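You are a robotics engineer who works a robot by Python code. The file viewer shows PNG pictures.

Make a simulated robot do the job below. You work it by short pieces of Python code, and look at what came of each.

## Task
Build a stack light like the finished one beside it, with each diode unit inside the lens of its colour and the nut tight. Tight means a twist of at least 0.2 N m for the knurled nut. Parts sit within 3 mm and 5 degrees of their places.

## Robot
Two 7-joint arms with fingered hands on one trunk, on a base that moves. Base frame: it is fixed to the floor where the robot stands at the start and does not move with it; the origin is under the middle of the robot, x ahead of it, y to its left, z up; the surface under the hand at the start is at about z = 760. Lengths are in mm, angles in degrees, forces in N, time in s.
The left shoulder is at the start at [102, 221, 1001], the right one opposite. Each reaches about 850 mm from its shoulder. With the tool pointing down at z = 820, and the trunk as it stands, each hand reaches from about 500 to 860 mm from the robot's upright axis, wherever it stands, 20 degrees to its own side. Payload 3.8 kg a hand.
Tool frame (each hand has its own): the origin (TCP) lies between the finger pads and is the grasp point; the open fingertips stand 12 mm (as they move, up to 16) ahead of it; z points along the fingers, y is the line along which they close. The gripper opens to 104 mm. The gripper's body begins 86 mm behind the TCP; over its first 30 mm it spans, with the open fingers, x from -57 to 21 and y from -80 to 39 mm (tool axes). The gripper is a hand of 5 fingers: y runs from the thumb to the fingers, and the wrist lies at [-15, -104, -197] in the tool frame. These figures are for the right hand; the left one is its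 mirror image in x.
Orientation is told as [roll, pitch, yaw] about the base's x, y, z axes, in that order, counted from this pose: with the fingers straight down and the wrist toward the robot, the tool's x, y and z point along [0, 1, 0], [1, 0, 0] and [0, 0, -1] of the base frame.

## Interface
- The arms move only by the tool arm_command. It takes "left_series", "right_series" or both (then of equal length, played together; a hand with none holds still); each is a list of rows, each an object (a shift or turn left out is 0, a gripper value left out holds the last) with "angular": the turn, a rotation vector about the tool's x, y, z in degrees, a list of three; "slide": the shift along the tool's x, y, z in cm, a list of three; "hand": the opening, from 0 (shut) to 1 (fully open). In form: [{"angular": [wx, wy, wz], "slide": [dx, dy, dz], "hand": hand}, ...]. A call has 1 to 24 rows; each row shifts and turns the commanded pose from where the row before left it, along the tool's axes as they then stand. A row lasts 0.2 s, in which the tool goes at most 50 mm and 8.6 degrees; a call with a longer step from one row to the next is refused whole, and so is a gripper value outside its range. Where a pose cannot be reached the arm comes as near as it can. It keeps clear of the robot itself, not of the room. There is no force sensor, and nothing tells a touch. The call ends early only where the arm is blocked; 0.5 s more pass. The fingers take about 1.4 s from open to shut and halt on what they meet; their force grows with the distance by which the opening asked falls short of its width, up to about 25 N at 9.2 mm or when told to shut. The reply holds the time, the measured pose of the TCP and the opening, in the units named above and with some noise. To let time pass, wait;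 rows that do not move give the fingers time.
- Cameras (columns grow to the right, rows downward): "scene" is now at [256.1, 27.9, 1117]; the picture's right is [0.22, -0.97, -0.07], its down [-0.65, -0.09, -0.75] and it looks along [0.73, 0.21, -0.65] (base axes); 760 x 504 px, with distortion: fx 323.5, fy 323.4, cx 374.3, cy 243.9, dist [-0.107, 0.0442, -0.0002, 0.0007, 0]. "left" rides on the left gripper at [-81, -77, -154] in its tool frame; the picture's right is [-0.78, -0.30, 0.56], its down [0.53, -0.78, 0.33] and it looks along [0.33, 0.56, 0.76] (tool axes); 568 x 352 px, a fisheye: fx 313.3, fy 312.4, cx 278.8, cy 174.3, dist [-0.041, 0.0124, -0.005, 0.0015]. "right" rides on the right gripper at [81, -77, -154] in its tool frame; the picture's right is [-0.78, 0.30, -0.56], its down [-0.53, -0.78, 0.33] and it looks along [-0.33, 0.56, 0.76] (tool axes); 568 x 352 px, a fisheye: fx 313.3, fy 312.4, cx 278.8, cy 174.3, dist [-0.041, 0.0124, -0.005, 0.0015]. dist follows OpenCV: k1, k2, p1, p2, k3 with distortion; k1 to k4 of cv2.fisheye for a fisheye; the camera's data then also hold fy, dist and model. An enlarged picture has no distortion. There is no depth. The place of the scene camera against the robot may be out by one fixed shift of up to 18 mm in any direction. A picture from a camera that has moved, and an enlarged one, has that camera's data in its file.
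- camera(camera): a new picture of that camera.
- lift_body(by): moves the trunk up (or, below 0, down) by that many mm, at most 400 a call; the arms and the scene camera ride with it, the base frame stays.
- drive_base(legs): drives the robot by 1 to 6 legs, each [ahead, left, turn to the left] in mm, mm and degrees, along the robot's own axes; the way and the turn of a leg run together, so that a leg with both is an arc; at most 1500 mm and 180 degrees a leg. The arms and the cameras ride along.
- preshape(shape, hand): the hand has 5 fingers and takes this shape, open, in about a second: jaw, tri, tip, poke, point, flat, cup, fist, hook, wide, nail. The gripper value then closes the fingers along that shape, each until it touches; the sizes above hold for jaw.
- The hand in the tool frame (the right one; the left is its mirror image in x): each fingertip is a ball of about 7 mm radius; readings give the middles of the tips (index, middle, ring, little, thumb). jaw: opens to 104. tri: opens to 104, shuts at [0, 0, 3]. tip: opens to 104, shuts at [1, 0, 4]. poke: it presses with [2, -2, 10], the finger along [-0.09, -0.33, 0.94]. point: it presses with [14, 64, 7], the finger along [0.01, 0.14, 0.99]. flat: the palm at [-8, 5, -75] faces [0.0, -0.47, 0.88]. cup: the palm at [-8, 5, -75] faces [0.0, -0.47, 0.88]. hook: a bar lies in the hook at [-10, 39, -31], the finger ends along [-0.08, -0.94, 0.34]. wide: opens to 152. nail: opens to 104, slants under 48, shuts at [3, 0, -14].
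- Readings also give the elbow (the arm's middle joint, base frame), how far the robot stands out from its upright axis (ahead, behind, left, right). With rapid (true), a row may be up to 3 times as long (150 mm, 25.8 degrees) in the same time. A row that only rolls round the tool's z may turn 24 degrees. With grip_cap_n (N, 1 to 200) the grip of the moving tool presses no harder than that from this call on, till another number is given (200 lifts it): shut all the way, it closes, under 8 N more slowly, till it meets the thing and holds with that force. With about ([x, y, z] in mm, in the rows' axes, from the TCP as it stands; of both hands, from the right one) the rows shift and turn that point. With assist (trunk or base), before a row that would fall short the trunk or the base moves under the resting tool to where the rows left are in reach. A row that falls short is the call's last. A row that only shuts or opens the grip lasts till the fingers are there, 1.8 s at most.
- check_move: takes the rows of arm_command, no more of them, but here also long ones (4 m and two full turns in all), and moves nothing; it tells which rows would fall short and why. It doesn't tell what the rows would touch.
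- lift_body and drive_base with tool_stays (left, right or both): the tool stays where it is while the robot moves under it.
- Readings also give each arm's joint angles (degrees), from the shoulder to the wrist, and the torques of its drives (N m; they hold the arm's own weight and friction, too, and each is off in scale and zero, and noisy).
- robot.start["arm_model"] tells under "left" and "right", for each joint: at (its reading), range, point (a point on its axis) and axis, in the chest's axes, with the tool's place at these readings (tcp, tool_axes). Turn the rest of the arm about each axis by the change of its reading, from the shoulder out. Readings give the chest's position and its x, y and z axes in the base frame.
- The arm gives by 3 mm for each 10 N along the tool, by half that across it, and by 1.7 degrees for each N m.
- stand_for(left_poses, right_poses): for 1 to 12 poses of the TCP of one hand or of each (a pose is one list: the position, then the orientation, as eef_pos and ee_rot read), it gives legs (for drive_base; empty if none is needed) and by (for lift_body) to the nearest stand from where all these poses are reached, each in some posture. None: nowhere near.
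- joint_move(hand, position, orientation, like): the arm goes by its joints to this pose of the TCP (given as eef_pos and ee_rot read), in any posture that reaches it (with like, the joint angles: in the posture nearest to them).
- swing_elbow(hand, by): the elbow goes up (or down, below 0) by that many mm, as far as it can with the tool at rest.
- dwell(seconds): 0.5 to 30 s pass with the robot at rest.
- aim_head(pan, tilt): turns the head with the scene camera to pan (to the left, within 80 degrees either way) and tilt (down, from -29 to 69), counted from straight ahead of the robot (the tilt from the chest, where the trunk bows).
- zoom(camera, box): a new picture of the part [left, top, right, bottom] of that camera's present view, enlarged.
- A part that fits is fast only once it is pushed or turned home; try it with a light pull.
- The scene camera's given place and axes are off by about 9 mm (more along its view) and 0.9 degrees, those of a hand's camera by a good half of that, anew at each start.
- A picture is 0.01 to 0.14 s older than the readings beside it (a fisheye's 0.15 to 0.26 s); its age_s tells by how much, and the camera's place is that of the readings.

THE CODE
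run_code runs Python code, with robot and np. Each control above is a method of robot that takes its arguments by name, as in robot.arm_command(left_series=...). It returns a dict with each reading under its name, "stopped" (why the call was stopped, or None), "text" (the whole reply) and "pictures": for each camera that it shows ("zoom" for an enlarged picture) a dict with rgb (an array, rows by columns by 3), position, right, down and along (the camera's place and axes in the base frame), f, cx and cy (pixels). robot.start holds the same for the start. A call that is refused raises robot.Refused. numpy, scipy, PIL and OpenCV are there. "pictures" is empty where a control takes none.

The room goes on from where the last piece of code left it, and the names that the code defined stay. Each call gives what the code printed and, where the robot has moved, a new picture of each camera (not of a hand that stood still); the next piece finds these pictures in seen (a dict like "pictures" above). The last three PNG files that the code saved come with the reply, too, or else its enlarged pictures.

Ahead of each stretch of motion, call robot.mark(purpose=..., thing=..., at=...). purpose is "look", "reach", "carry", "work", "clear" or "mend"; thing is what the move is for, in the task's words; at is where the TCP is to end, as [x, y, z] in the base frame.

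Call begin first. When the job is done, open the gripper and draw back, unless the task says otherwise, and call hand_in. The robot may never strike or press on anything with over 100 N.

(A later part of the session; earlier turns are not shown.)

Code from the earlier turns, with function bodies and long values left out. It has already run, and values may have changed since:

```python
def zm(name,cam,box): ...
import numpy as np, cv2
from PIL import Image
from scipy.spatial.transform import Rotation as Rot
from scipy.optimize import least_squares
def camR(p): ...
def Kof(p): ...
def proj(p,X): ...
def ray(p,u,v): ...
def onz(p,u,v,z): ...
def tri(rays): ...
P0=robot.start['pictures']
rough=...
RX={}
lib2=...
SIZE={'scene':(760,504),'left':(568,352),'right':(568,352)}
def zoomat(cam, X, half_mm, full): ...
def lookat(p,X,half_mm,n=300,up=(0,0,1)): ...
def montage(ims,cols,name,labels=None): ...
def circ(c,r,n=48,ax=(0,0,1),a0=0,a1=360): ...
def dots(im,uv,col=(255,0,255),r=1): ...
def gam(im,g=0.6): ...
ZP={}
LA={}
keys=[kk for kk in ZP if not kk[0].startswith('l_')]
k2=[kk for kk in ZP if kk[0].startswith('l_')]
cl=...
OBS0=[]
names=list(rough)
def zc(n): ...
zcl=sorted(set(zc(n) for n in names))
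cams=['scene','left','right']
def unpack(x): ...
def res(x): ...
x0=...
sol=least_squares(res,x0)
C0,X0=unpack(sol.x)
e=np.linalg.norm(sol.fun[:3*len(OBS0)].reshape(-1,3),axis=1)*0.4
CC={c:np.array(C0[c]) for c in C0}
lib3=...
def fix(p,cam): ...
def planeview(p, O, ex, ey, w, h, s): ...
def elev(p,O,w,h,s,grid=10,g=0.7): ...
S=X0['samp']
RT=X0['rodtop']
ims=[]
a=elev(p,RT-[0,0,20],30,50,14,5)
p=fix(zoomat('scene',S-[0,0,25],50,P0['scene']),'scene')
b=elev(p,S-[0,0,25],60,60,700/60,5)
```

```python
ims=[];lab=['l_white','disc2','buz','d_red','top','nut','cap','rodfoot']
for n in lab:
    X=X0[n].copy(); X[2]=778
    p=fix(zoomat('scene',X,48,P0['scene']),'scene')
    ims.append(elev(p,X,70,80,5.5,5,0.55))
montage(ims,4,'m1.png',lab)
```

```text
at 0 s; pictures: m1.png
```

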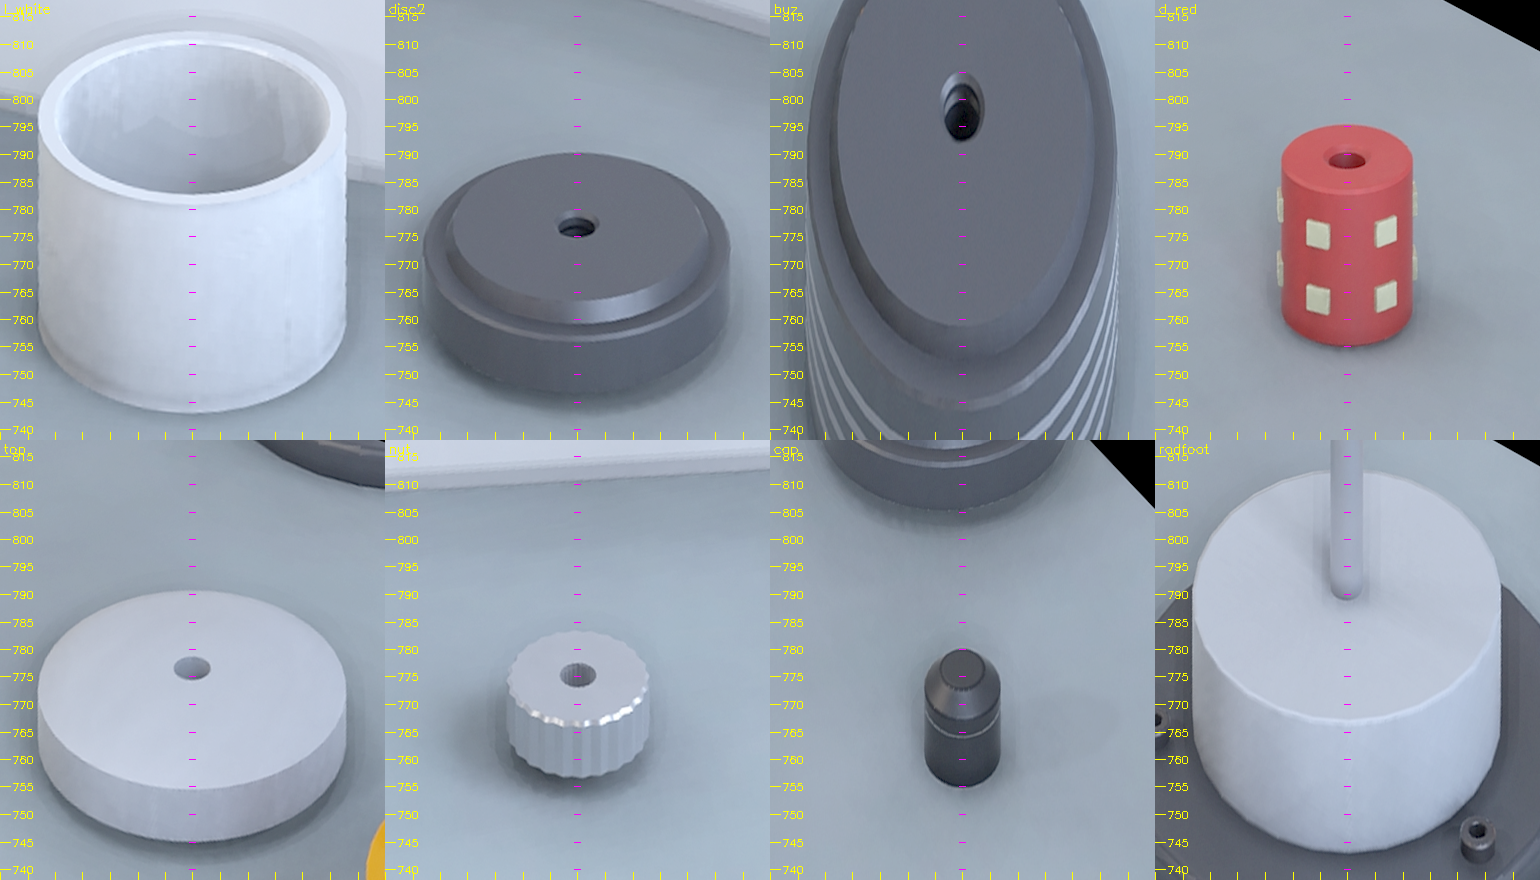

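```python
ps=fix(P0['scene'],'scene')
for uv in [(597,206),(156,166),(380,188),(0,329),(505,503),(706,503),(0,257)]:
    print(uv,onz(ps,*uv,761.3))
kin=r'''
AM=robot.start['arm_model']
R0=np.array([[0,1,0],[1,0,0],[0,0,-1.]]).T
def rpy2R(rpy): return Rot.from_euler('xyz',rpy,degrees=True).as_matrix()@R0
def R2rpy(R): return Rot.from_matrix(R@R0.T).as_euler('xyz',degrees=True)
def orth(M):
    u,s,vt=np.linalg.svd(np.array(M,float)); return u@vt
def fk(h,q,ch,full=False):
    m=AM[h]; R=np.eye(3); t=np.zeros(3); pts=[];axs=[]
    for i in range(7):
        a=np.array(m['axis'][i]); a=a/np.linalg.norm(a); p=np.array(m['point'][i])
        pts.append(R@p+t); axs.append(R@a)
        th=np.radians(q[i]-m['at'][i]); K=np.array([[0,-a[2],a[1]],[a[2],0,-a[0]],[-a[1],a[0],0]])
        Ri=np.eye(3)+np.sin(th)*K+(1-np.cos(th))*K@K
        t=R@(p-Ri@p)+t; R=R@Ri
    cp,cR=ch
    P=cR@(R@np.array(m['tcp'])+t)+cp; Rt=cR@R@TA[h]
    if full: return P,Rt,np.array(pts)@cR.T+cp,np.array(axs)@cR.T
    return P,Rt
TA={h:orth(np.array(AM[h]['tool_axes']).T) for h in AM}
def chest(r): return np.array(r['chest position'],float),orth(np.array(r['chest axes']).T)
def ik(h,P,R,q0,ch,it=60,mid=0.15):
    q=np.array(q0,float); lo,hi=np.array(AM[h]['range']).T; c=(lo+hi)/2; w=(hi-lo)/2
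    for k in range(it):
        p,r,pts,axs=fk(h,q,ch,True)
        e=np.r_[(P-p)/300,Rot.from_matrix(R@r.T).as_rotvec()]
        J=np.vstack([np.cross(axs,p-pts).T/300,axs.T])
        Jp=J.T@np.linalg.inv(J@J.T+1e-4*np.eye(6))
        g=-((q-c)/w)**5*(mid if k<it-10 else 0)
        dq=Jp@e+(np.eye(7)-np.linalg.pinv(J)@J)@g
        s=np.abs(dq).max()
        if s>0.3: dq*=0.3/s
        q=np.clip(q+np.degrees(dq),lo,hi)
    p,r,pts,axs=fk(h,q,ch,True)
    return q,np.linalg.norm(P-p),np.degrees(np.linalg.norm(Rot.from_matrix(R@r.T).as_rotvec())),pts
def grasp_R(h,yaw,th):
    # tool y horizontal at azimuth yaw; fingers tilted by th so that the index side is up
    s=1 if h=='right' else -1
    return Rot.from_euler('z',yaw,degrees=True).as_matrix()@Rot.from_euler('x',s*th,degrees=True).as_matrix()@R0
'''
open('kin.py','w').write(kin); exec(kin)
ST=robot.start; CH=chest(ST)
for h in ('left','right'):
    print(fk(h,ST[h+'_joint angles'],CH)[0], ST[h+'_eef_pos'])
print(grasp_R('right',0,40).T.round(2).tolist(), grasp_R('left',0,40).T.round(2).tolist())
def tab(h,P,th,yaws,ch=None):
    for y in yaws:
        q,ep,er,pts=ik(h,np.array(P,float),grasp_R(h,y,th),ST[h+'_joint angles'],ch or CH,80)
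        lo,hi=np.array(AM[h]['range']).T
        print(h,P,'yaw',y,'q',q.round(0),'err %.0f %.0f'%(ep,er),'margin %.0f'%np.minimum(q-lo,hi-q).min(),'elbow',pts[3].round(0))
for h,ys in (('right',[-20,0,20,40]),('left',[0,20,40,60])):
    for z in (1110,810): tab(h,[517,317,z],40,ys)
```

```text
(597, 206) [ 817.4 -252.5  761.3]
(156, 166) [879.8 837.3 761.3]
(380, 188) [824.9 173.9 761.3]
(0, 329) [365.2 662.8 761.3]
(505, 503) [318.2 -53.2 761.3]
(706, 503) [ 357.7 -215.6  761.3]
(0, 257) [492.9 870.2 761.3]
[ 462.5  341.3 1188. ] [463.8, 342.1, 1188.4]
[ 466.1  -62.3 1169.5] [466.7, -62.3, 1169.7]
[[0.0, 0.77, 0.64], [1.0, 0.0, 0.0], [0.0, 0.64, -0.77]] [[0.0, 0.77, -0.64], [1.0, 0.0, 0.0], [0.0, -0.64, -0.77]]
right [517, 317, 1110] yaw -20 q [ 146.  -22.  -82.   55. -103.   77.  -64.] err 0 0 margin 1 elbow [ 307.  -87. 1161.]
right [517, 317, 1110] yaw 0 q [140. -14. -79.  60. -99.  66. -83.] err 0 0 margin 9 elbow [ 336. -124. 1147.]
right [517, 317, 1110] yaw 20 q [ 134.  -13.  -75.   54.  -85.   60. -112.] err 0 0 margin 10 elbow [ 350. -130. 1127.]
right [517, 317, 1110] yaw 40 q [ 132.  -22.  -69.   30.  -68.   66. -150.] err 0 0 margin 1 elbow [ 336.  -88. 1114.]
right [517, 317, 810] yaw -20 q [ 117.  -20. -104.   77. -133.   68.  -34.] err 0 0 margin 3 elbow [ 365.  -97. 1029.]
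right [517, 317, 810] yaw 0 q [ 112.  -10. -101.   81. -135.   52.  -53.] err 0 0 margin 13 elbow [ 384. -144. 1012.]
right [517, 317, 810] yaw 20 q [ 106.   -5.  -95.   76. -120.   38.  -90.] err 0 0 margin 18 elbow [ 389. -167.  982.]
right [517, 317, 810] yaw 40 q [  98.   -8.  -84.   62.  -89.   40. -143.] err 0 0 margin 15 elbow [ 382. -152.  951.]
left [517, 317, 1110] yaw 0 q [111.  78. -48.  95. 112. -84.  39.] err 0 0 margin 31 elbow [ 180.  502. 1023.]
left [517, 317, 1110] yaw 20 q [113.  84. -48. 107.  99. -81.  62.] err 0 0 margin 34 elbow [ 154.  508. 1024.]
left [517, 317, 1110] yaw 40 q [117.  82. -51. 117.  84. -88.  86.] err 0 0 margin 27 elbow [ 159.  507. 1028.]
left [517, 317, 1110] yaw 60 q [ 128.   76.  -61.  121.   71. -102.  108.] err 0 0 margin 13 elbow [ 186.  497. 1045.]
left [517, 317, 810] yaw 0 q [ 94.  98. -84. 113. 123. -36.  10.] err 0 0 margin 31 elbow [  93.  514. 1006.]
left [517, 317, 810] yaw 20 q [ 86. 104. -79. 126.  83. -26.  61.] err 0 0 margin 18 elbow [  66.  511. 1022.]
left [517, 317, 810] yaw 40 q [ 90. 103. -83. 137.  42. -40. 112.] err 0 0 margin 7 elbow [  65.  511. 1017.]
left [517, 317, 810] yaw 60 q [ 89.  95. -81. 142.  30. -66. 137.] err 0 0 margin 2 elbow [ 104.  514. 1004.]
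at 0 s; pictures: none, as the robot has not moved
```

```python
p=fix(zm('w1','scene',[640,380,760,480]),'scene')
p2=fix(zm('w2','right',[200,130,400,350]),'right')
p3=fix(zm('w3','right',[60,10,200,110]),'right')
```

```text
at 0 s; pictures: w1.png, w2.png, w3.png
```

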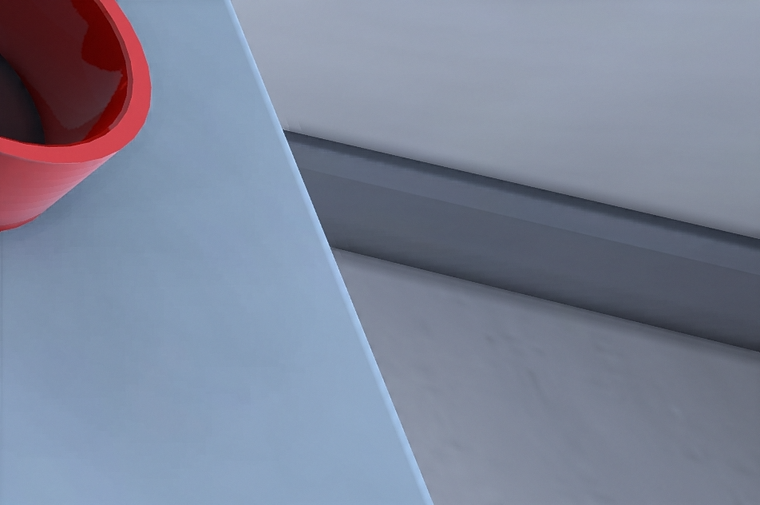

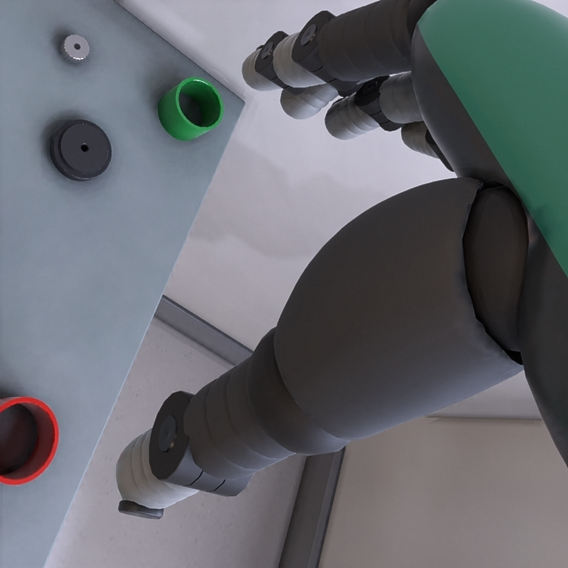

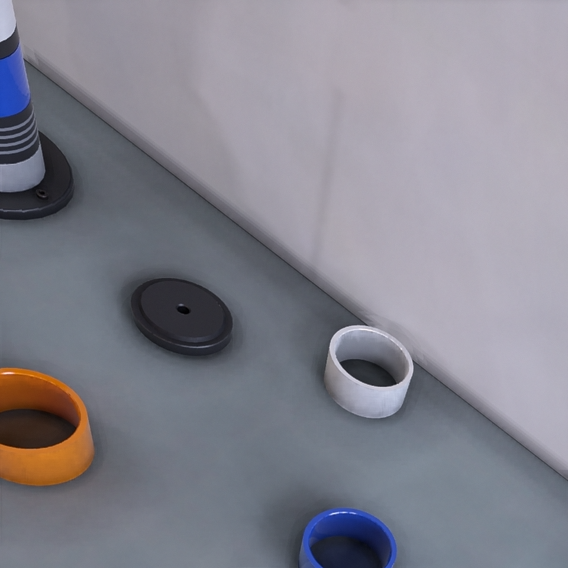

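```python
print(onz(p,335,248,0),onz(p,758,350,0))
print(onz(p2,160,316,0),onz(p2,230,364,0))
print('edge',onz(p3,30,63,761.3),onz(p3,300,272,761.3),onz(p3,565,481,761.3),onz(p2,244,102,761.3))
print('right edge',onz(p2,45,565,761.3))
```

```text
[ 782.5 -762.3    0. ] [ 770.7 -968.6    0. ]
[ 803.2 -601.8    0. ] [ 781.6 -802.4   -0. ]
edge [866.  465.5 761.3] [853.8 264.1 761.3] [835.3  14.7 761.3] [ 820.5 -250.9  761.3]
right edge [ 367.5 -223.7  761.3]
at 0 s; pictures: none, as the robot has not moved
```

```python
robot.mark(purpose='reach',thing='buzzer (ribbed unit) and first disc',at=[447,43,790])
r=robot.preshape(shape='tri',hand='right')
r=robot.preshape(shape='tip',hand='left')
print(r['text'])
ST=r
```

```text
time_s: 1.8
left_eef_pos: [463.7, 342.1, 1188.5]
left_ee_rot: [0.0, 0.0, 0.0]
left_opening: 103.6
left_shape: tip
left_fingertips: [[0.7, 57.7, 2.8], [9.4, -3.5, -41.6], [26.1, -8.3, -51.5], [36.3, -8.9, -56.1], [-0.2, -59.0, 1.9]]
left_joint angles: [146.3, 62.3, -65.2, 89.6, 90.0, -115.2, 27.3]
left_joint torques: [8.69, -4.77, 4.36, -1.04, -0.26, 0.81, 0.02]
left_elbow: [223.9, 466.4, 1105.4]
right_eef_pos: [466.6, -62.3, 1169.7]
right_ee_rot: [0.0, 0.0, 0.1]
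right_opening: 102.0
right_shape: tri
right_fingertips: [[9.0, 57.7, 3.1], [-8.9, 59.0, 4.3], [-25.0, -7.6, -54.5], [-37.5, -8.6, -62.1], [-0.8, -59.4, 1.8]]
right_joint angles: [142.5, 27.2, -63.3, 92.6, -92.2, 115.2, -115.8]
right_joint torques: [11.61, -1.6, 5.08, -2.2, -0.87, -0.38, 0.0]
right_elbow: [322.2, -330.5, 1161.3]
trunk travel left (down, up): [-100.0, 356.0]
robot x, y, heading: [0.9, 0.0, -0.2]
stands out: [543.0, 316.0, 538.0, 407.0]
chest position: [63.7, -0.9, 1013.2]
chest axes: [[0.9459, 0.0, -0.3245], [0.0, 1.0, -0.0001], [0.3245, 0.0001, 0.9459]]
head pan, tilt: [13.3, 22.5]
at 2 s; pictures: scene
```

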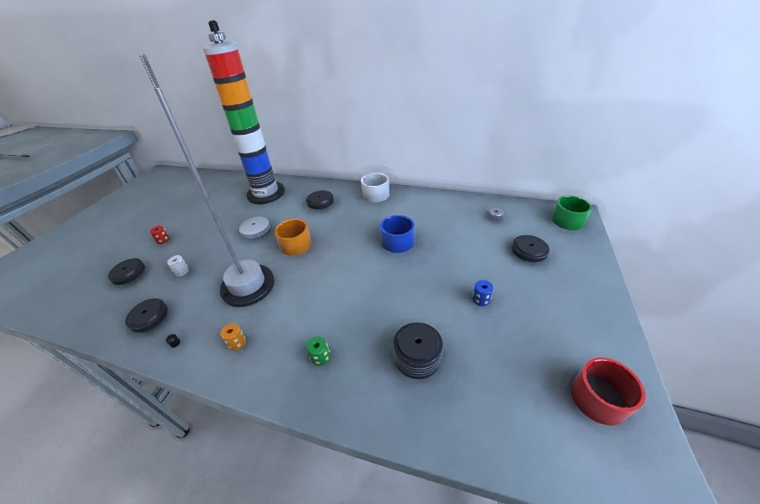

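```python
TZ=761.3
geo=r'''
def seg(a,b,r0,r1,n): return [np.r_[np.array(a)+(np.array(b)-np.array(a))*t,r0+(r1-r0)*t] for t in np.linspace(0,1,n)]
def handmodel(h,shape,op):
    w=op/2+7; S=[]
    xi=9 if shape=='tri' else 0
    act=[(xi,12)]+([(-9,-8)] if shape=='tri' else [])
    for x,xb in act:
        S+=seg([x,w,5],[(x+xb)/2,min(w+22,60),-35],7,11,6)+seg([(x+xb)/2,min(w+22,60),-35],[xb,28,-80],11,12,5)
    S+=seg([0,-w,4],[0,-min(w+15,55),-45],8,13,6)+seg([0,-min(w+15,55),-45],[0,-45,-95],13,22,5)
    cur=[([-25,-8,-54],[-28,28,-36]),([-37,-9,-60],[-48,20,-50])]+([([-9,-3,-42],[-9,35,-25])] if shape!='tri' else [])
    for a,b in cur: S+=seg(a,b,8,10,4)+seg(b,[b[0],25,-85],10,11,4)
    for x in (-38,-17,3):
        S+=seg([x,20,-88],[x,-55,-125],20,24,6)
    S+=seg([-15,-62,-140],[-15,-104,-197],45,50,4)
    S+=seg([81,-77,-154],[30,-95,-185],32,25,3)
    S=np.array(S)
    if h=='left': S[:,0]*=-1
    return S
HT={'buz':37,'d':28,'l':36,'disc':16,'top':15,'nut':14,'cap':16}
RD={'buz':28,'d':13,'l':28,'disc':28,'top':28,'nut':13,'cap':7}
def cyl_dist(P,c,r,z0,z1):
    dr=np.hypot(P[:,0]-c[0],P[:,1]-c[1])-r; dz=np.maximum(z0-P[:,2],P[:,2]-z1)
    return np.where((dr<0)&(dz<0),np.maximum(dr,dz),np.hypot(np.maximum(dr,0),np.maximum(dz,0)))
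def clearance(h,P,R,shape,op,skip=(),pts=None,gone=(),table=False):
    S=handmodel(h,shape,op); W=S[:,:3]@R.T+P; rr=S[:,3]
    if pts is not None:
        A=np.array(seg(pts[3],pts[5],55,45,8)+seg(pts[5],pts[6],45,45,2)); W=np.vstack([W,A[:,:3]]); rr=np.r_[rr,A[:,3]]
    out={}
    for n,X in X0.items():
        if n in skip or n in gone or n in DONE or zc(n) not in HT: continue
        out[n]=(cyl_dist(W,X,RD[zc(n)],TZ,TZ+HT[zc(n)])-rr).min()
    if 'rod' not in skip: out['rod']=(cyl_dist(W,X0['rodtop'],3,TZ,1085)-rr).min()
    if 'stack' not in skip: out['stack']=(cyl_dist(W,X0['rodtop'],28,TZ,STACKZ)-rr).min()
    out['flange']=(cyl_dist(W,X0['rodtop'],42,TZ,TZ+10)-rr).min()
    out['samp']=min((cyl_dist(W,X0['samp'],28,TZ,1092)-rr).min(),(cyl_dist(W,X0['samp'],42,TZ,TZ+10)-rr).min())
    out['wall']=(843+0.067*(W[:,1]-14)-W[:,0]-rr).min()
    if table: out['table']=(W[:,2]-rr-TZ).min()
    return out
'''
open('geo.py','w').write(geo); exec(geo)
DONE=set(); STACKZ=791.3
order=['buz','d_blue','l_blue','disc3','d_white','l_white','disc1','d_green','l_green','disc4','d_orange','l_orange','disc2','d_red','l_red','top','nut','cap']
seeds={'right':[106,10,-95,90,-120,38,-90],'left':[94,70,-84,100,110,-36,40]}
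def survey(n,h,yaws,th=35,gone=()):
    c=zc(n); P=np.r_[X0[n][:2],TZ+{'buz':24,'d':21,'l':25}.get(c,13)]
    s=''
    for y in yaws:
        R=grasp_R(h,y,th)
        q,ep,er,pts=ik(h,P,R,seeds[h],CH,50)
        lo,hi=np.array(AM[h]['range']).T; m=np.minimum(q-lo,hi-q)
        cl_=clearance(h,P,R,'tri' if c in('buz','l') else 'tip',2*RD[c]+20,skip=(n,),pts=pts,gone=gone); k=min(cl_,key=cl_.get)
        s+=' | %d: '%y+('X' if ep>1 else 'm%d(j%d) %s %d'%(m.min(),m.argmin()+1,k,cl_[k]))
    print(n,h,s)
for i,n in enumerate(order):
    if X0[n][1]<330: survey(n,'right',[-60,-45,-30,-15,0,15,30],gone=order[:i])
    if X0[n][1]>150: survey(n,'left',[-15,0,15,30,45,60,80],gone=order[:i])
```

```text
buz right  | -60: m20(j6) d_green 55 | -45: m13(j4) d_blue 56 | -30: m8(j4) d_blue 48 | -15: m6(j4) d_blue 42 | 0: m7(j4) d_blue 44 | 15: m11(j4) d_blue 44 | 30: m19(j4) d_blue 32
d_blue right  | -60: m23(j6) l_red 48 | -45: m19(j4) l_red 50 | -30: m16(j5) l_red 48 | -15: m18(j4) l_red 47 | 0: m22(j4) l_red 52 | 15: m30(j4) disc1 42 | 30: m18(j7) disc1 32
l_blue right  | -60: m16(j2) l_orange 98 | -45: m25(j2) l_white 104 | -30: m28(j5) l_white 93 | -15: m28(j5) l_white 84 | 0: m39(j5) l_white 76 | 15: m43(j2) l_white 68 | 30: m12(j7) l_white 61
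disc3 left  | -15: m24(j5) d_white 18 | 0: m32(j2) d_white 16 | 15: m26(j2) d_white 22 | 30: m17(j4) cap 32 | 45: m9(j4) cap 22 | 60: m2(j4) cap 16 | 80: X
d_white left  | -15: m24(j5) d_red 24 | 0: m27(j5) disc4 20 | 15: m41(j5) disc4 10 | 30: m32(j4) disc4 8 | 45: m24(j4) disc4 10 | 60: m18(j4) disc4 19 | 80: m15(j4) disc4 27
l_white right  | -60: X | -45: X | -30: X | -15: X | 0: X | 15: X | 30: X
l_white left  | -15: X | 0: m39(j4) rod -42 | 15: m57(j4) rod -39 | 30: m60(j2) rod -28 | 45: m57(j2) rod -1 | 60: m44(j6) rod 18 | 80: m29(j6) disc2 28
disc1 right  | -60: m25(j5) l_green 43 | -45: m19(j5) l_green 31 | -30: m21(j5) l_green 25 | -15: m34(j5) l_green 27 | 0: m49(j4) l_green 35 | 15: m15(j7) l_green 16 | 30: X
d_green right  | -60: m2(j2) d_orange 70 | -45: m9(j2) d_orange 75 | -30: m18(j2) d_orange 82 | -15: m21(j4) d_orange 89 | 0: m18(j5) d_orange 97 | 15: m21(j4) d_orange 92 | 30: m26(j4) d_orange 84
d_green left  | -15: m5(j4) d_orange 37 | 0: X | 15: X | 30: X | 45: X | 60: X | 80: X
l_green right  | -60: m27(j5) wall 28 | -45: m28(j5) wall 20 | -30: m38(j5) wall 9 | -15: m51(j7) wall 1 | 0: m13(j7) wall -3 | 15: X | 30: X
disc4 left  | -15: m27(j5) d_red 13 | 0: m17(j5) d_red 14 | 15: m26(j5) d_red 23 | 30: m39(j2) d_red 34 | 45: m36(j2) d_red 43 | 60: m30(j4) d_red 55 | 80: m24(j4) d_red 70
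d_orange right  | -60: X | -45: X | -30: X | -15: m7(j2) flange 31 | 0: m15(j2) flange 26 | 15: m22(j2) flange 23 | 30: m26(j2) stack 21
d_orange left  | -15: m17(j4) flange 19 | 0: m8(j4) stack 20 | 15: X | 30: X | 45: X | 60: X | 80: X
l_orange right  | -60: X | -45: X | -30: X | -15: m7(j2) rod 9 | 0: m12(j2) flange 21 | 15: m14(j2) flange 27 | 30: m9(j2) top 32
l_orange left  | -15: m50(j5) rod 1 | 0: m47(j4) rod -7 | 15: m37(j4) rod -19 | 30: m30(j4) rod -34 | 45: m25(j4) rod -32 | 60: m24(j4) rod -10 | 80: m17(j6) rod 2
disc2 right  | -60: X | -45: X | -30: X | -15: X | 0: X | 15: X | 30: X
disc2 left  | -15: X | 0: m49(j4) samp 5 | 15: m66(j4) samp 10 | 30: m65(j4) rod 1 | 45: m60(j4) rod -27 | 60: m48(j6) rod -34 | 80: m30(j6) rod -6
d_red left  | -15: X | 0: m37(j4) top 140 | 15: m34(j5) top 148 | 30: m45(j5) top 143 | 45: m53(j2) top 135 | 60: m46(j4) top 129 | 80: m41(j4) rod 116
l_red right  | -60: X | -45: X | -30: X | -15: X | 0: X | 15: m6(j4) nut 253 | 30: m0(j7) nut 247
top left  | -15: m46(j6) samp 38 | 0: m49(j5) samp 32 | 15: m56(j4) samp 32 | 30: m46(j4) rod 32 | 45: m39(j4) rod 18 | 60: m36(j4) rod -10 | 80: m33(j6) rod -41
nut right  | -60: m31(j5) wall 60 | -45: m27(j5) wall 47 | -30: m29(j5) wall 36 | -15: m44(j5) wall 28 | 0: m37(j7) wall 23 | 15: m2(j7) wall 22 | 30: X
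cap left  | -15: m28(j4) flange 44 | 0: m19(j4) flange 50 | 15: m10(j4) flange 56 | 30: m2(j4) flange 62 | 45: X | 60: X | 80: X
at 2 s; pictures: none, as the robot has not moved
```

```python
import time
def basech(x,y,a,ch=None):
    ch=ch or CH; Rz=Rot.from_euler('z',a,degrees=True).as_matrix()
    return Rz@ch[0]+[x,y,0],Rz@ch[1]
def best(n,h,yaws,ch,th=35,z=None,gone=()):
    c=zc(n); P=np.r_[X0[n][:2],z or TZ+{'buz':24,'d':21,'l':25}.get(c,13)]
    b=(-99,None,None,None)
    for y in yaws:
        R=grasp_R(h,y,th)
        q,ep,er,pts=ik(h,P,R,seeds[h],ch,25)
        if ep>1.5: continue
        lo,hi=np.array(AM[h]['range']).T; m=np.minimum(q-lo,hi-q).min()
        cl_=min(clearance(h,P,R,'tri' if c in('buz','l') else 'tip',2*RD.get(c,28)+20,skip=(n,) if z is None else ('rod','stack'),pts=pts,gone=gone).values())
        s=min(m,cl_*1.3)
        if s>b[0]: b=(s,y,m,cl_)
    return b
t0=time.time()
crit=[('l_white','right',[-45,-30,-15]),('disc2','right',[-30,-15,0,15]),('l_orange','right',[0,15,30]),('l_red','right',[-90,-60,-30,15,30]),('buz','right',[-60,-30,30]),('l_green','right',[-60,-45]),('top','left',[0,15]),('disc3','left',[0,20]),('cap','left',[-15,0]),('d_orange','right',[0,20])]
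for bp in [(0,100,0),(0,170,0),(30,130,0),(0,100,10),(0,170,10),(-30,130,20),(-30,60,20),(40,200,0)]:
    ch=basech(*bp); s=str(bp)
    for n,h,ys in crit:
        b=best(n,h,ys,ch,gone=order[:order.index(n)]); s+=' %s:%d@%s'%(n,b[0],b[1])
    for h,ys in (('right',[0,20]),('left',[0,20])):
        for z in (1110,810):
            b=best('rodtop',h,ys,ch,z=z); s+=' %s%d:%d@%s'%(h[0],z,b[0],b[1])
    print(s)
print(time.time()-t0)
```

```text
(0, 100, 0) l_white:9@-45 disc2:10@-15 l_orange:34@15 l_red:-99@None buz:15@30 l_green:26@-45 top:41@15 disc3:18@0 cap:12@-15 d_orange:25@20 r1110:28@20 r810:35@20 l1110:34@0 l810:18@0
(0, 170, 0) l_white:9@-45 disc2:27@0 l_orange:36@15 l_red:-99@None buz:7@30 l_green:28@-60 top:41@0 disc3:8@0 cap:4@-15 d_orange:15@20 r1110:38@20 r810:35@20 l1110:35@0 l810:14@0
(30, 130, 0) l_white:9@-45 disc2:25@0 l_orange:36@15 l_red:-99@None buz:9@30 l_green:26@-45 top:41@0 disc3:9@0 cap:4@-15 d_orange:15@20 r1110:35@20 r810:35@20 l1110:31@0 l810:9@0
(0, 100, 10) l_white:9@-45 disc2:35@0 l_orange:36@15 l_red:-99@None buz:7@30 l_green:26@-45 top:41@15 disc3:22@0 cap:17@-15 d_orange:16@20 r1110:37@20 r810:35@20 l1110:37@0 l810:25@0
(0, 170, 10) l_white:9@-45 disc2:45@0 l_orange:36@15 l_red:-99@None buz:2@30 l_green:27@-60 top:41@15 disc3:13@0 cap:10@-15 d_orange:6@20 r1110:38@20 r810:27@20 l1110:39@0 l810:22@0
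(-30, 130, 20) l_white:9@-45 disc2:45@0 l_orange:36@15 l_red:-99@None buz:6@30 l_green:26@-60 top:41@15 disc3:22@0 cap:27@-15 d_orange:7@20 r1110:38@20 r810:28@20 l1110:41@0 l810:35@0
(-30, 60, 20) l_white:9@-45 disc2:43@0 l_orange:37@30 l_red:-99@None buz:7@30 l_green:26@-45 top:41@15 disc3:27@20 cap:35@-15 d_orange:17@20 r1110:37@20 r810:35@20 l1110:40@20 l810:35@0
(40, 200, 0) l_white:9@-45 disc2:40@0 l_orange:36@15 l_red:-99@None buz:0@30 l_green:27@-60 top:37@0 disc3:-99@None cap:-99@None d_orange:5@20 r1110:38@20 r810:26@20 l1110:27@0 l810:5@0
10.298798561096191
at 2 s; pictures: none, as the robot has not moved
```

```python
t0=time.time()
crit=[('l_white','right',[-70,-60,-50]),('disc2','right',[-15,0,15]),('l_red','right',[-40,-20,-10,0,10]),('buz','right',[-75,-60,-30,0,30,45]),('l_green','right',[-60,-45]),('disc3','left',[0,20]),('cap','left',[-30,-15,0]),('d_orange','right',[20,35]),('d_green','right',[0,30,45]),('d_blue','right',[-30,0,15]),('nut','right',[-45,-30])]
for bp in [(0,100,0),(0,140,0),(-20,160,0),(-20,130,5),(-30,180,5),(-30,130,10),(-50,160,10),(-50,200,5),(-20,200,0)]:
    ch=basech(*bp); s=str(bp)
    for n,h,ys in crit:
        b=best(n,h,ys,ch,gone=order[:order.index(n)]); s+=' %s:%d@%s'%(n,b[0],b[1])
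    for h,ys in (('right',[0,20]),('left',[-15,0,20])):
        for z in (1110,810):
            b=best('rodtop',h,ys,ch,z=z); s+=' %s%d:%d@%s'%(h[0],z,b[0],b[1])
    print(s)
print(time.time()-t0)
```

```text
(0, 100, 0) l_white:9@-50 disc2:10@-15 l_red:6@0 buz:15@30 l_green:26@-45 disc3:18@0 cap:21@-30 d_orange:26@35 d_green:24@45 d_blue:26@15 nut:34@-30 r1110:28@20 r810:35@20 l1110:34@0 l810:27@-15
(0, 140, 0) l_white:13@-50 disc2:21@-15 l_red:9@0 buz:15@30 l_green:27@-60 disc3:12@0 cap:16@-30 d_orange:25@35 d_green:19@45 d_blue:23@0 nut:37@-30 r1110:35@20 r810:35@20 l1110:35@0 l810:24@-15
(-20, 160, 0) l_white:13@-50 disc2:20@-15 l_red:11@-10 buz:8@30 l_green:30@-60 disc3:13@0 cap:17@-30 d_orange:26@35 d_green:16@30 d_blue:28@0 nut:43@-30 r1110:37@20 r810:35@20 l1110:36@0 l810:27@-15
(-20, 130, 5) l_white:17@-60 disc2:25@-15 l_red:9@0 buz:15@30 l_green:27@-60 disc3:19@0 cap:23@-30 d_orange:25@35 d_green:19@45 d_blue:23@0 nut:38@-30 r1110:38@20 r810:35@20 l1110:37@0 l810:33@-15
(-30, 180, 5) l_white:20@-60 disc2:34@-15 l_red:14@-10 buz:2@0 l_green:31@-60 disc3:15@0 cap:21@-30 d_orange:22@35 d_green:13@30 d_blue:28@0 nut:46@-30 r1110:39@20 r810:35@20 l1110:38@0 l810:33@-15
(-30, 130, 10) l_white:20@-60 disc2:35@0 l_red:6@-10 buz:12@30 l_green:27@-60 disc3:22@0 cap:29@-30 d_orange:23@35 d_green:18@45 d_blue:22@0 nut:38@-30 r1110:38@20 r810:35@20 l1110:39@0 l810:35@-15
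(-50, 160, 10) l_white:20@-60 disc2:36@-15 l_red:13@-10 buz:3@0 l_green:30@-60 disc3:22@0 cap:30@-30 d_orange:23@35 d_green:14@30 d_blue:28@0 nut:45@-30 r1110:39@20 r810:35@20 l1110:40@0 l810:35@-15
(-50, 200, 5) l_white:20@-60 disc2:33@-15 l_red:14@-20 buz:7@0 l_green:35@-60 disc3:16@0 cap:24@-30 d_orange:24@35 d_green:17@30 d_blue:27@0 nut:47@-30 r1110:39@20 r810:35@20 l1110:39@0 l810:35@-15
(-20, 200, 0) l_white:20@-60 disc2:29@-15 l_red:13@-10 buz:5@0 l_green:32@-60 disc3:8@0 cap:14@-30 d_orange:23@35 d_green:15@30 d_blue:31@0 nut:47@-30 r1110:39@20 r810:35@20 l1110:37@-15 l810:26@-15
14.288008213043213
at 2 s; pictures: none, as the robot has not moved
```

```python
print('leg foot',onz(ps,181,432,0))
robot.mark(purpose='reach',thing='stand in front of the stack light base, from where all parts are in reach',at=[440,137,1170])
r=robot.drive_base(legs=[[-30,150,6]])
print(r['stopped'])
r=robot.aim_head(pan=10,tilt=13)
print(r['text'])
ST=r
```

```text
leg foot [433.9 830.    0. ]
None
time_s: 5.1
left_eef_pos: [386.5, 533.0, 1187.6]
left_ee_rot: [0.0, 0.0, 6.0]
left_opening: 104.0
left_shape: tip
left_fingertips: [[1.1, 57.6, 1.8], [8.4, -4.1, -47.6], [24.7, -7.6, -55.5], [37.3, -9.1, -61.5], [0.1, -59.7, 1.6]]
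left_joint angles: [146.3, 62.3, -65.1, 89.6, 90.0, -115.2, 27.3]
left_joint torques: [8.51, -4.52, 4.27, -0.87, -0.24, 0.79, 0.03]
left_elbow: [131.0, 633.9, 1109.5]
right_eef_pos: [433.7, 134.2, 1169.8]
right_ee_rot: [0.0, 0.0, 6.2]
right_opening: 102.0
right_shape: tri
right_fingertips: [[9.0, 57.7, 3.1], [-8.9, 59.0, 4.3], [-25.0, -7.6, -54.5], [-37.5, -8.6, -62.1], [-0.8, -59.4, 1.8]]
right_joint angles: [142.5, 27.2, -63.4, 92.5, -92.2, 115.2, -115.9]
right_joint torques: [11.62, -1.77, 5.31, -2.28, -0.85, -0.4, -0.02]
right_elbow: [319.0, -150.6, 1163.9]
trunk travel left (down, up): [-100.0, 356.0]
robot x, y, heading: [-35.9, 145.0, 6.1]
stands out: [543.0, 354.0, 538.0, 407.0]
chest position: [26.4, 151.3, 1013.5]
chest axes: [[0.9405, 0.1001, -0.3246], [-0.1059, 0.9944, -0.0001], [0.3227, 0.0344, 0.9459]]
head pan, tilt: [9.9, 12.9]
at 5 s; pictures: scene, right, left
```

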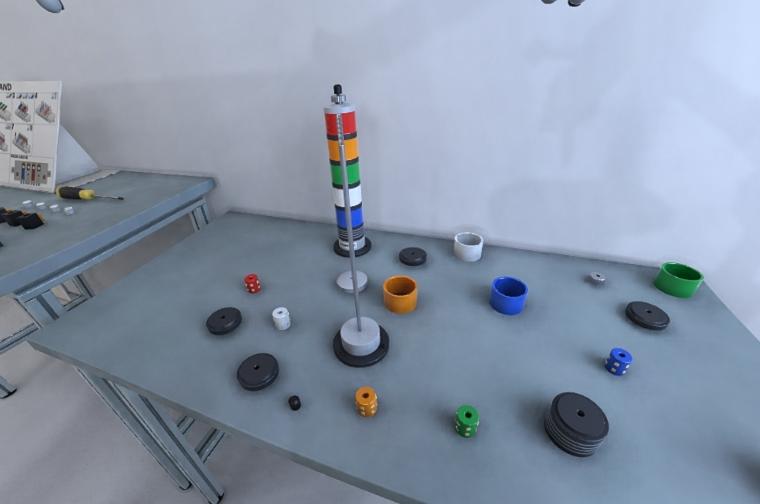

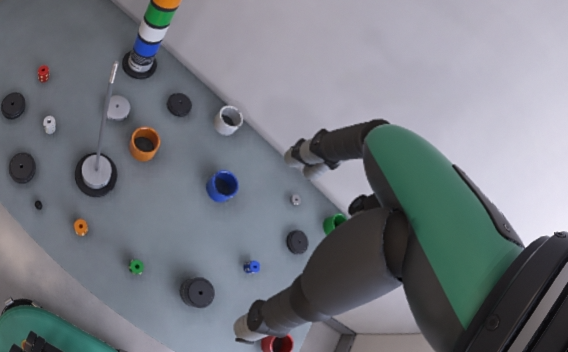

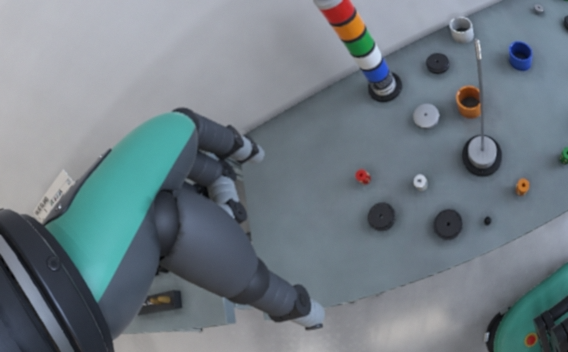

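```python
lib4=r'''
from scipy.ndimage import map_coordinates, gaussian_filter
from scipy.optimize import minimize
CURV={'l':[(27.9,0),(24.7,0)],'d':[(11.7,0),(3.9,0)],'disc':[(23,0),(27.9,-3.3),(3.9,0)],'buz':[(23,0),(27.9,-3.3),(3.9,0)],
 'top':[(3.3,0),(28,-3.7)],'nut':[(12.7,-0.4),(3.2,0)],'cap':[(4,0),(7,-3)],'rodfoot':[(27.8,0)],'samp':[(4,0),(7,-3)],'rodtop':[(2,0),(3,-2)]}
SIL={'l':(28,0,-30),'d':(12,-1,-8),'disc':(28,-4,-12),'buz':(28,-4,-30),'top':(28,-4,-12),'nut':(13,-1,-9),'cap':(7,-3,-14),'rodfoot':(28,0,-20),'samp':(7,-3,-14),'rodtop':(3,-3,-28)}
def model_pts(q,c,X,ax=(0,0,1)):
    ax=np.array(ax,float); ax/=np.linalg.norm(ax)
    U=[];N=[]
    for r,dz in CURV[c]:
        n=int(max(16,r*2.5)); C=circ(X+dz*ax,r,n,ax); uv=proj(q,C)
        t=np.roll(uv,-1,0)-np.roll(uv,1,0); t/=np.linalg.norm(t,axis=1)[:,None]+1e-9
        U.append(uv);N.append(np.stack([t[:,1],-t[:,0]],1))
    r,z0,z1=SIL[c]; d=X-q['position']; d=d-ax*(d@ax); D=np.linalg.norm(d); d/=D
    if D>r*1.3:
        e=np.cross(d,ax); s=r/D
        for sg in (1,-1):
            L=X+r*(sg*e*np.sqrt(1-s*s)-d*s)+np.outer(np.linspace(z0,z1,12),ax); uv=proj(q,L)
            t=uv[-1]-uv[0]; t/=np.linalg.norm(t); U.append(uv); N.append(np.tile([t[1],-t[0]],(12,1)))
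    return np.vstack(U),np.vstack(N)
def grads(im,sig):
    I=(im/255.)**0.6
    return [gaussian_filter(I,(sig,sig,0),order=o) for o in ((0,1,0),(1,0,0))]
def escore(G,U,N):
    g=0
    for ch in range(3):
        gx=map_coordinates(G[0][...,ch],[U[:,1],U[:,0]],order=1); gy=map_coordinates(G[1][...,ch],[U[:,1],U[:,0]],order=1)
        g=g+(gx*N[:,0]+gy*N[:,1])**2
    return np.mean(g**0.3)
def fit2d(q,c,X,rng=25):
    U,N=model_pts(q,c,X); G=grads(q['rgb'],1.6)
    b=max(((escore(G,U+[a,b_],N),a,b_) for a in range(-rng,rng+1,2) for b_ in range(-rng,rng+1,2)))
    G=grads(q['rgb'],1.2)
    s=minimize(lambda x:-escore(G,U+x,N),[b[1],b[2]],method='Nelder-Mead',options=dict(initial_simplex=np.array([b[1],b[2]])+np.array([[0,0],[1,0],[0,1.]]),xatol=0.03,fatol=1e-7))
    uv=proj(q,X)[0]+s.x
    im=dots(gam(q['rgb']).copy(),U+s.x,r=0.7)
    return uv,im
OBS=[]   # (name, cam, set id, raw camera position, raw camera R, direction in camera frame)
SETN=[0]
def observe(cam,names,rng=16,raw=None,show='obs.png',add=True):
    raw=raw or robot.camera(camera=cam)['pictures'][cam]
    pf=fix(raw,cam); ims=[];lab=[];out=[]; SETN[0]+=1; W,H=SIZE[cam]
    for n in names:
        X=X0[n]; c=zc(n)
        if (X-pf['position'])@pf['along']<30: continue
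        u,v=proj(pf,X)[0]
        if not(8<u<W-8 and 8<v<H-8): continue
        half={'d':24,'nut':24,'cap':20,'samp':20,'rodtop':32}.get(c,44)
        Xr=raw['position']+camR(raw).T@(camR(pf)@(X-pf['position']))
        z=zoomat(cam,Xr,half*1.15,raw)
        if z is None: continue
        q=lookat(fix(z,cam),X,half,n=220)
        uv,im=fit2d(q,c,X,rng); o,d=ray(q,*uv)
        dc=camR(fix(z,cam))@d
        out.append((n,cam,SETN[0],np.array(z['position'],float),camR(z),dc)); ims.append(im)
        e=np.cross(d,np.cross(o-X,d))
        lab.append('%s %.1f %.1f'%(n,e@q['right'],-e@q['down']))
    if show and ims: montage(ims,7,show,lab)
    if add: OBS.extend(out)
    return out
'''
open('lib4.py','w').write(lib4); exec(lib4)
t0=time.time()
o1=observe('scene',names,show='m1.png',add=False)
o2=observe('right',names,show='m2.png',add=False)
o3=observe('left',names,show='m3.png',add=False)
print(time.time()-t0)
```

```text
112.38827252388
at 5 s; pictures: m1.png, m2.png, m3.png
```

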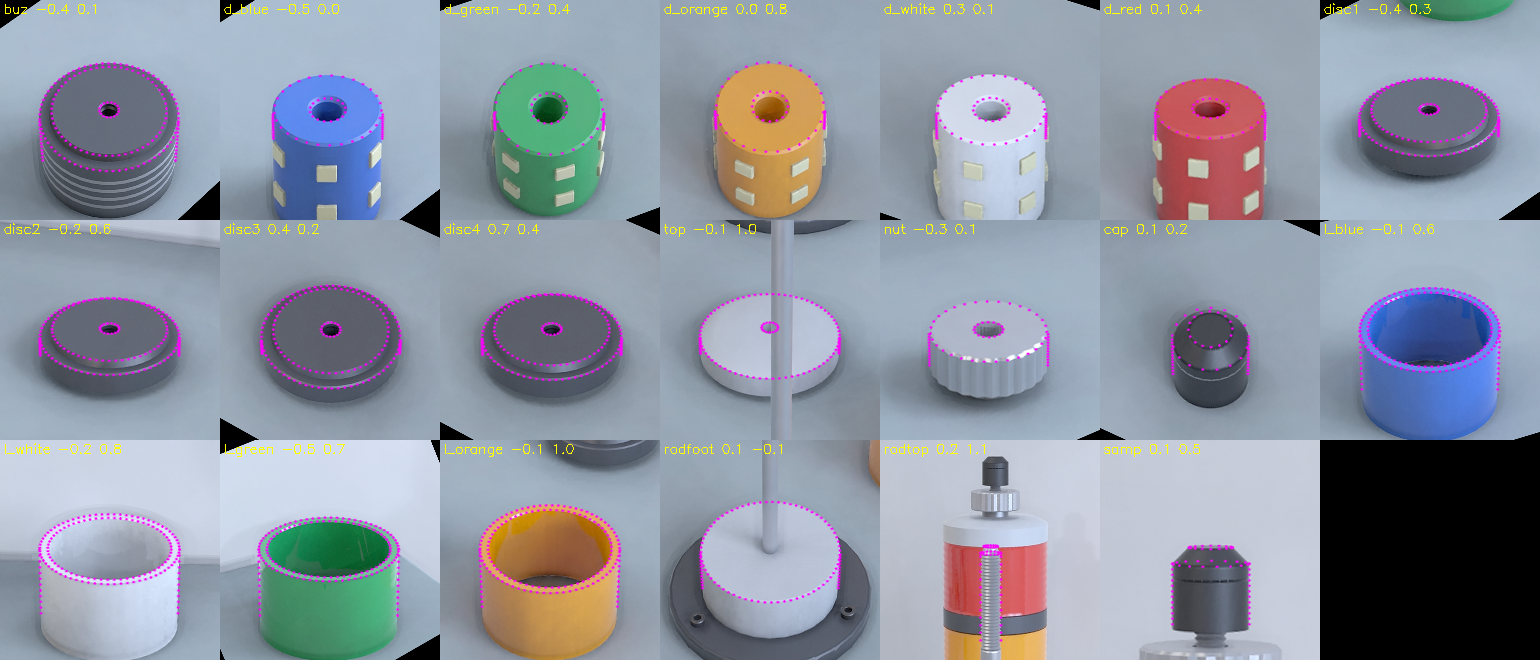

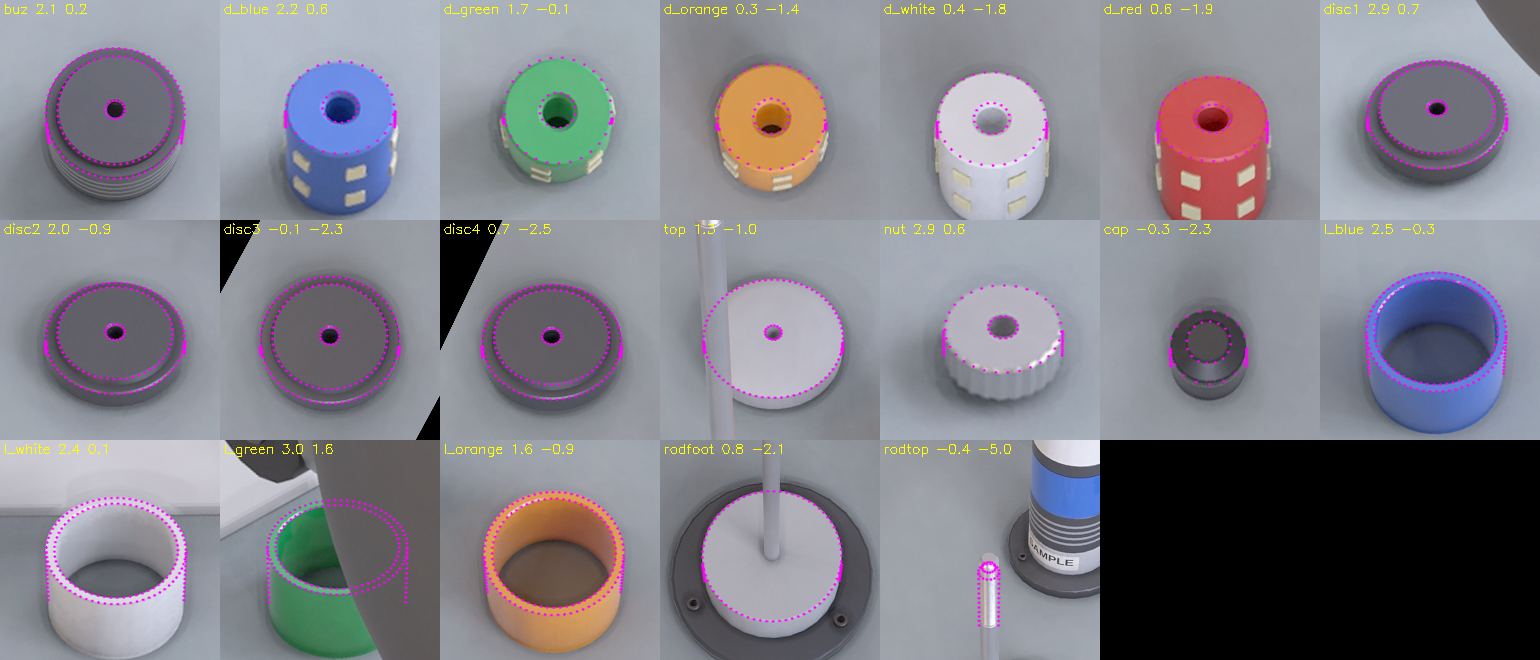

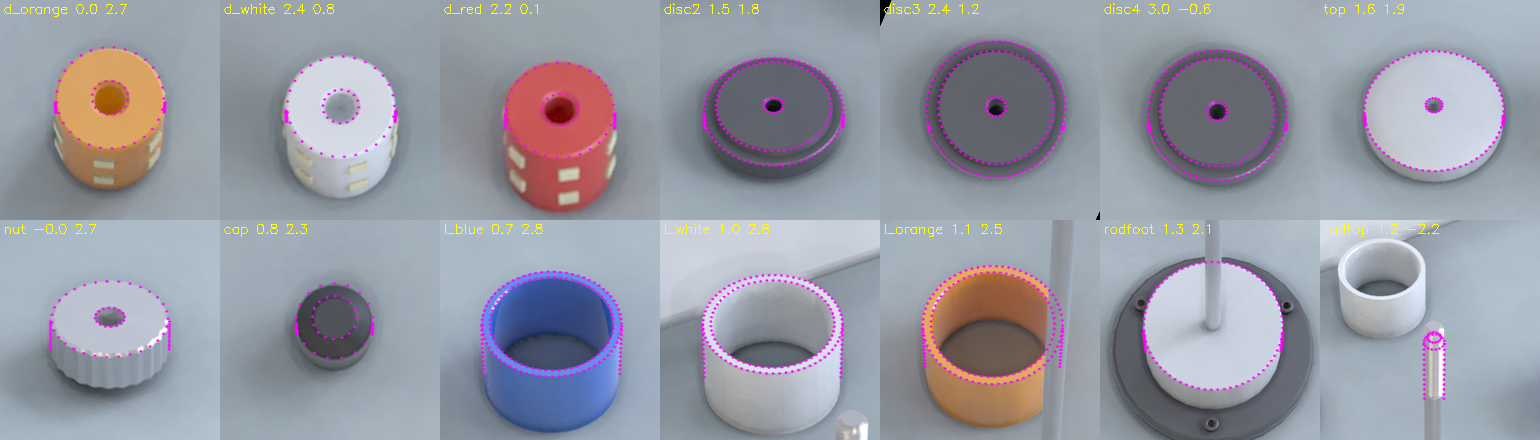

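```python
print([np.round(o[3],2).tolist() for o in o2[:4]])
OBS=[(n,c,-1-cams.index(c),np.array(P0[c]['position'],float),camR(P0[c]),dc) for n,c,dc in OBS0]
OBS+=[o for o in o1+o2+o3 if o[0]!='rodtop' and (o[0],o[1])!=('l_green','right')]+[o for o in o1 if o[0]=='rodtop']
lib5=r'''
def bundle(sp=0.4,sr=0.12,verbose=True):
    global X0
    sets=sorted(set(o[2] for o in OBS)); si={s:i for i,s in enumerate(sets)}
    ni=np.array([names.index(o[0]) for o in OBS]); ci=np.array([cams.index(o[1]) for o in OBS]); ki=np.array([si[o[2]] for o in OBS])
    Po=np.array([o[3] for o in OBS]); Rr=np.array([o[4] for o in OBS]); Dc=np.array([o[5] for o in OBS])
    zi=np.array([zcl.index(zc(n)) for n in names]); nz=len(zcl); nn=len(names)
    def un(x):
        C=x[:18].reshape(3,6); X=np.c_[x[18+nz:18+nz+2*nn].reshape(-1,2),x[18:18+nz][zi]]; S=x[18+nz+2*nn:].reshape(-1,6)
        return C,X,S
    pri=np.array([[8]*3+[0.6]*3,[3]*3+[.35]*3,[3]*3+[.35]*3])
    dist=np.array([np.linalg.norm(X0[o[0]]-o[3]) for o in OBS]); sg=0.15+dist/2500
    def res(x):
        C,X,S=un(x); c=C[ci]+S[ki]
        o=Po+np.einsum('nji,nj->ni',Rr,c[:,:3]); d=np.einsum('nji,nj->ni',Rr,Rot.from_rotvec(np.radians(c[:,3:])).apply(Dc))
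        e=np.cross(X[ni]-o,d)/sg[:,None]
        return np.r_[e.ravel(),(X[names.index('rodtop')]-X[names.index('rodfoot')])[:2]/0.2,(C/pri).ravel(),(S/([sp]*3+[sr]*3)).ravel()]
    x0=np.r_[np.concatenate([CC[c] for c in cams]),[np.mean([X0[n][2] for n in names if zc(n)==z]) for z in zcl],np.concatenate([X0[n][:2] for n in names]),np.zeros(6*len(sets))]
    s=least_squares(res,x0,loss='soft_l1',f_scale=2)
    C,X,S=un(s.x)
    for i,c in enumerate(cams): CC[c]=C[i].copy()
    X0={n:X[i].copy() for i,n in enumerate(names)}
    global SETC; SETC={k:S[si[k]] for k in sets}
    if verbose:
        cov=np.linalg.inv(s.jac.T@s.jac); sd=np.sqrt(np.diag(cov))
        for i,c in enumerate(cams): print(c,np.round(C[i],2).tolist(),'sd',np.round(sd[6*i:6*i+6],2).tolist())
        e=np.linalg.norm(s.fun[:3*len(OBS)].reshape(-1,3),axis=1)*sg
        print('rms',e.std(),[(o[0],o[1],o[2],round(float(a),1)) for o,a in zip(OBS,e) if a>0.8])
        print('sets',{k:np.round(S[si[k]],2).tolist() for k in sets[-6:]})
        print({n:np.round(X0[n],1).tolist() for n in names})
'''
open('lib5.py','w').write(lib5); exec(lib5)
bundle()
CH=chest(ST)
```

```text
[[346.3, 205.4, 1324.2], [346.3, 205.4, 1324.2], [346.3, 205.4, 1324.2], [346.3, 205.4, 1324.2]]
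scene [1.54, 5.54, -12.35, 0.17, -0.42, -0.79] sd [2.15, 2.14, 2.21, 0.11, 0.15, 0.13]
left [1.38, 0.93, -2.57, -0.36, -0.11, 0.28] sd [2.32, 2.06, 2.22, 0.13, 0.11, 0.15]
right [-0.06, -4.38, 2.4, -0.02, 0.03, 0.16] sd [2.08, 2.36, 2.14, 0.15, 0.13, 0.16]
rms 0.11056744547569854 []
sets {-3: [-0.01, 0.08, -0.19, -0.06, 0.03, 0.02], -2: [0.1, -0.14, -0.02, 0.02, 0.02, -0.06], -1: [-0.12, -0.05, 0.01, 0.03, -0.03, -0.02], 1: [0.13, 0.07, -0.03, -0.03, 0.01, -0.01], 2: [0.01, -0.15, 0.24, 0.06, -0.03, -0.01], 3: [-0.08, 0.15, -0.03, -0.06, -0.03, 0.09]}
{'buz': [446.6, 43.9, 800.3], 'd_blue': [550.1, -30.9, 791.5], 'd_green': [423.9, 160.1, 791.5], 'd_orange': [419.8, 277.5, 791.5], 'd_white': [521.9, 451.3, 791.5], 'd_red': [589.4, 552.0, 791.5], 'disc1': [662.1, -107.0, 779.6], 'disc2': [750.8, 282.9, 779.6], 'disc3': [427.2, 435.9, 779.6], 'disc4': [497.9, 547.9, 779.6], 'top': [647.0, 376.4, 778.7], 'nut': [748.6, -57.4, 777.7], 'cap': [399.4, 365.2, 779.4], 'l_blue': [654.6, 105.9, 799.1], 'l_white': [794.9, 176.8, 799.1], 'l_green': [758.2, -185.7, 799.1], 'l_orange': [619.5, 279.9, 799.1], 'l_red': [431.4, -154.8, 799.1], 'rodfoot': [515.2, 316.0, 793.4], 'rodtop': [515.2, 316.0, 1086.1], 'samp': [771.0, 420.4, 1091.8]}
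at 5 s; pictures: none, as the robot has not moved
```

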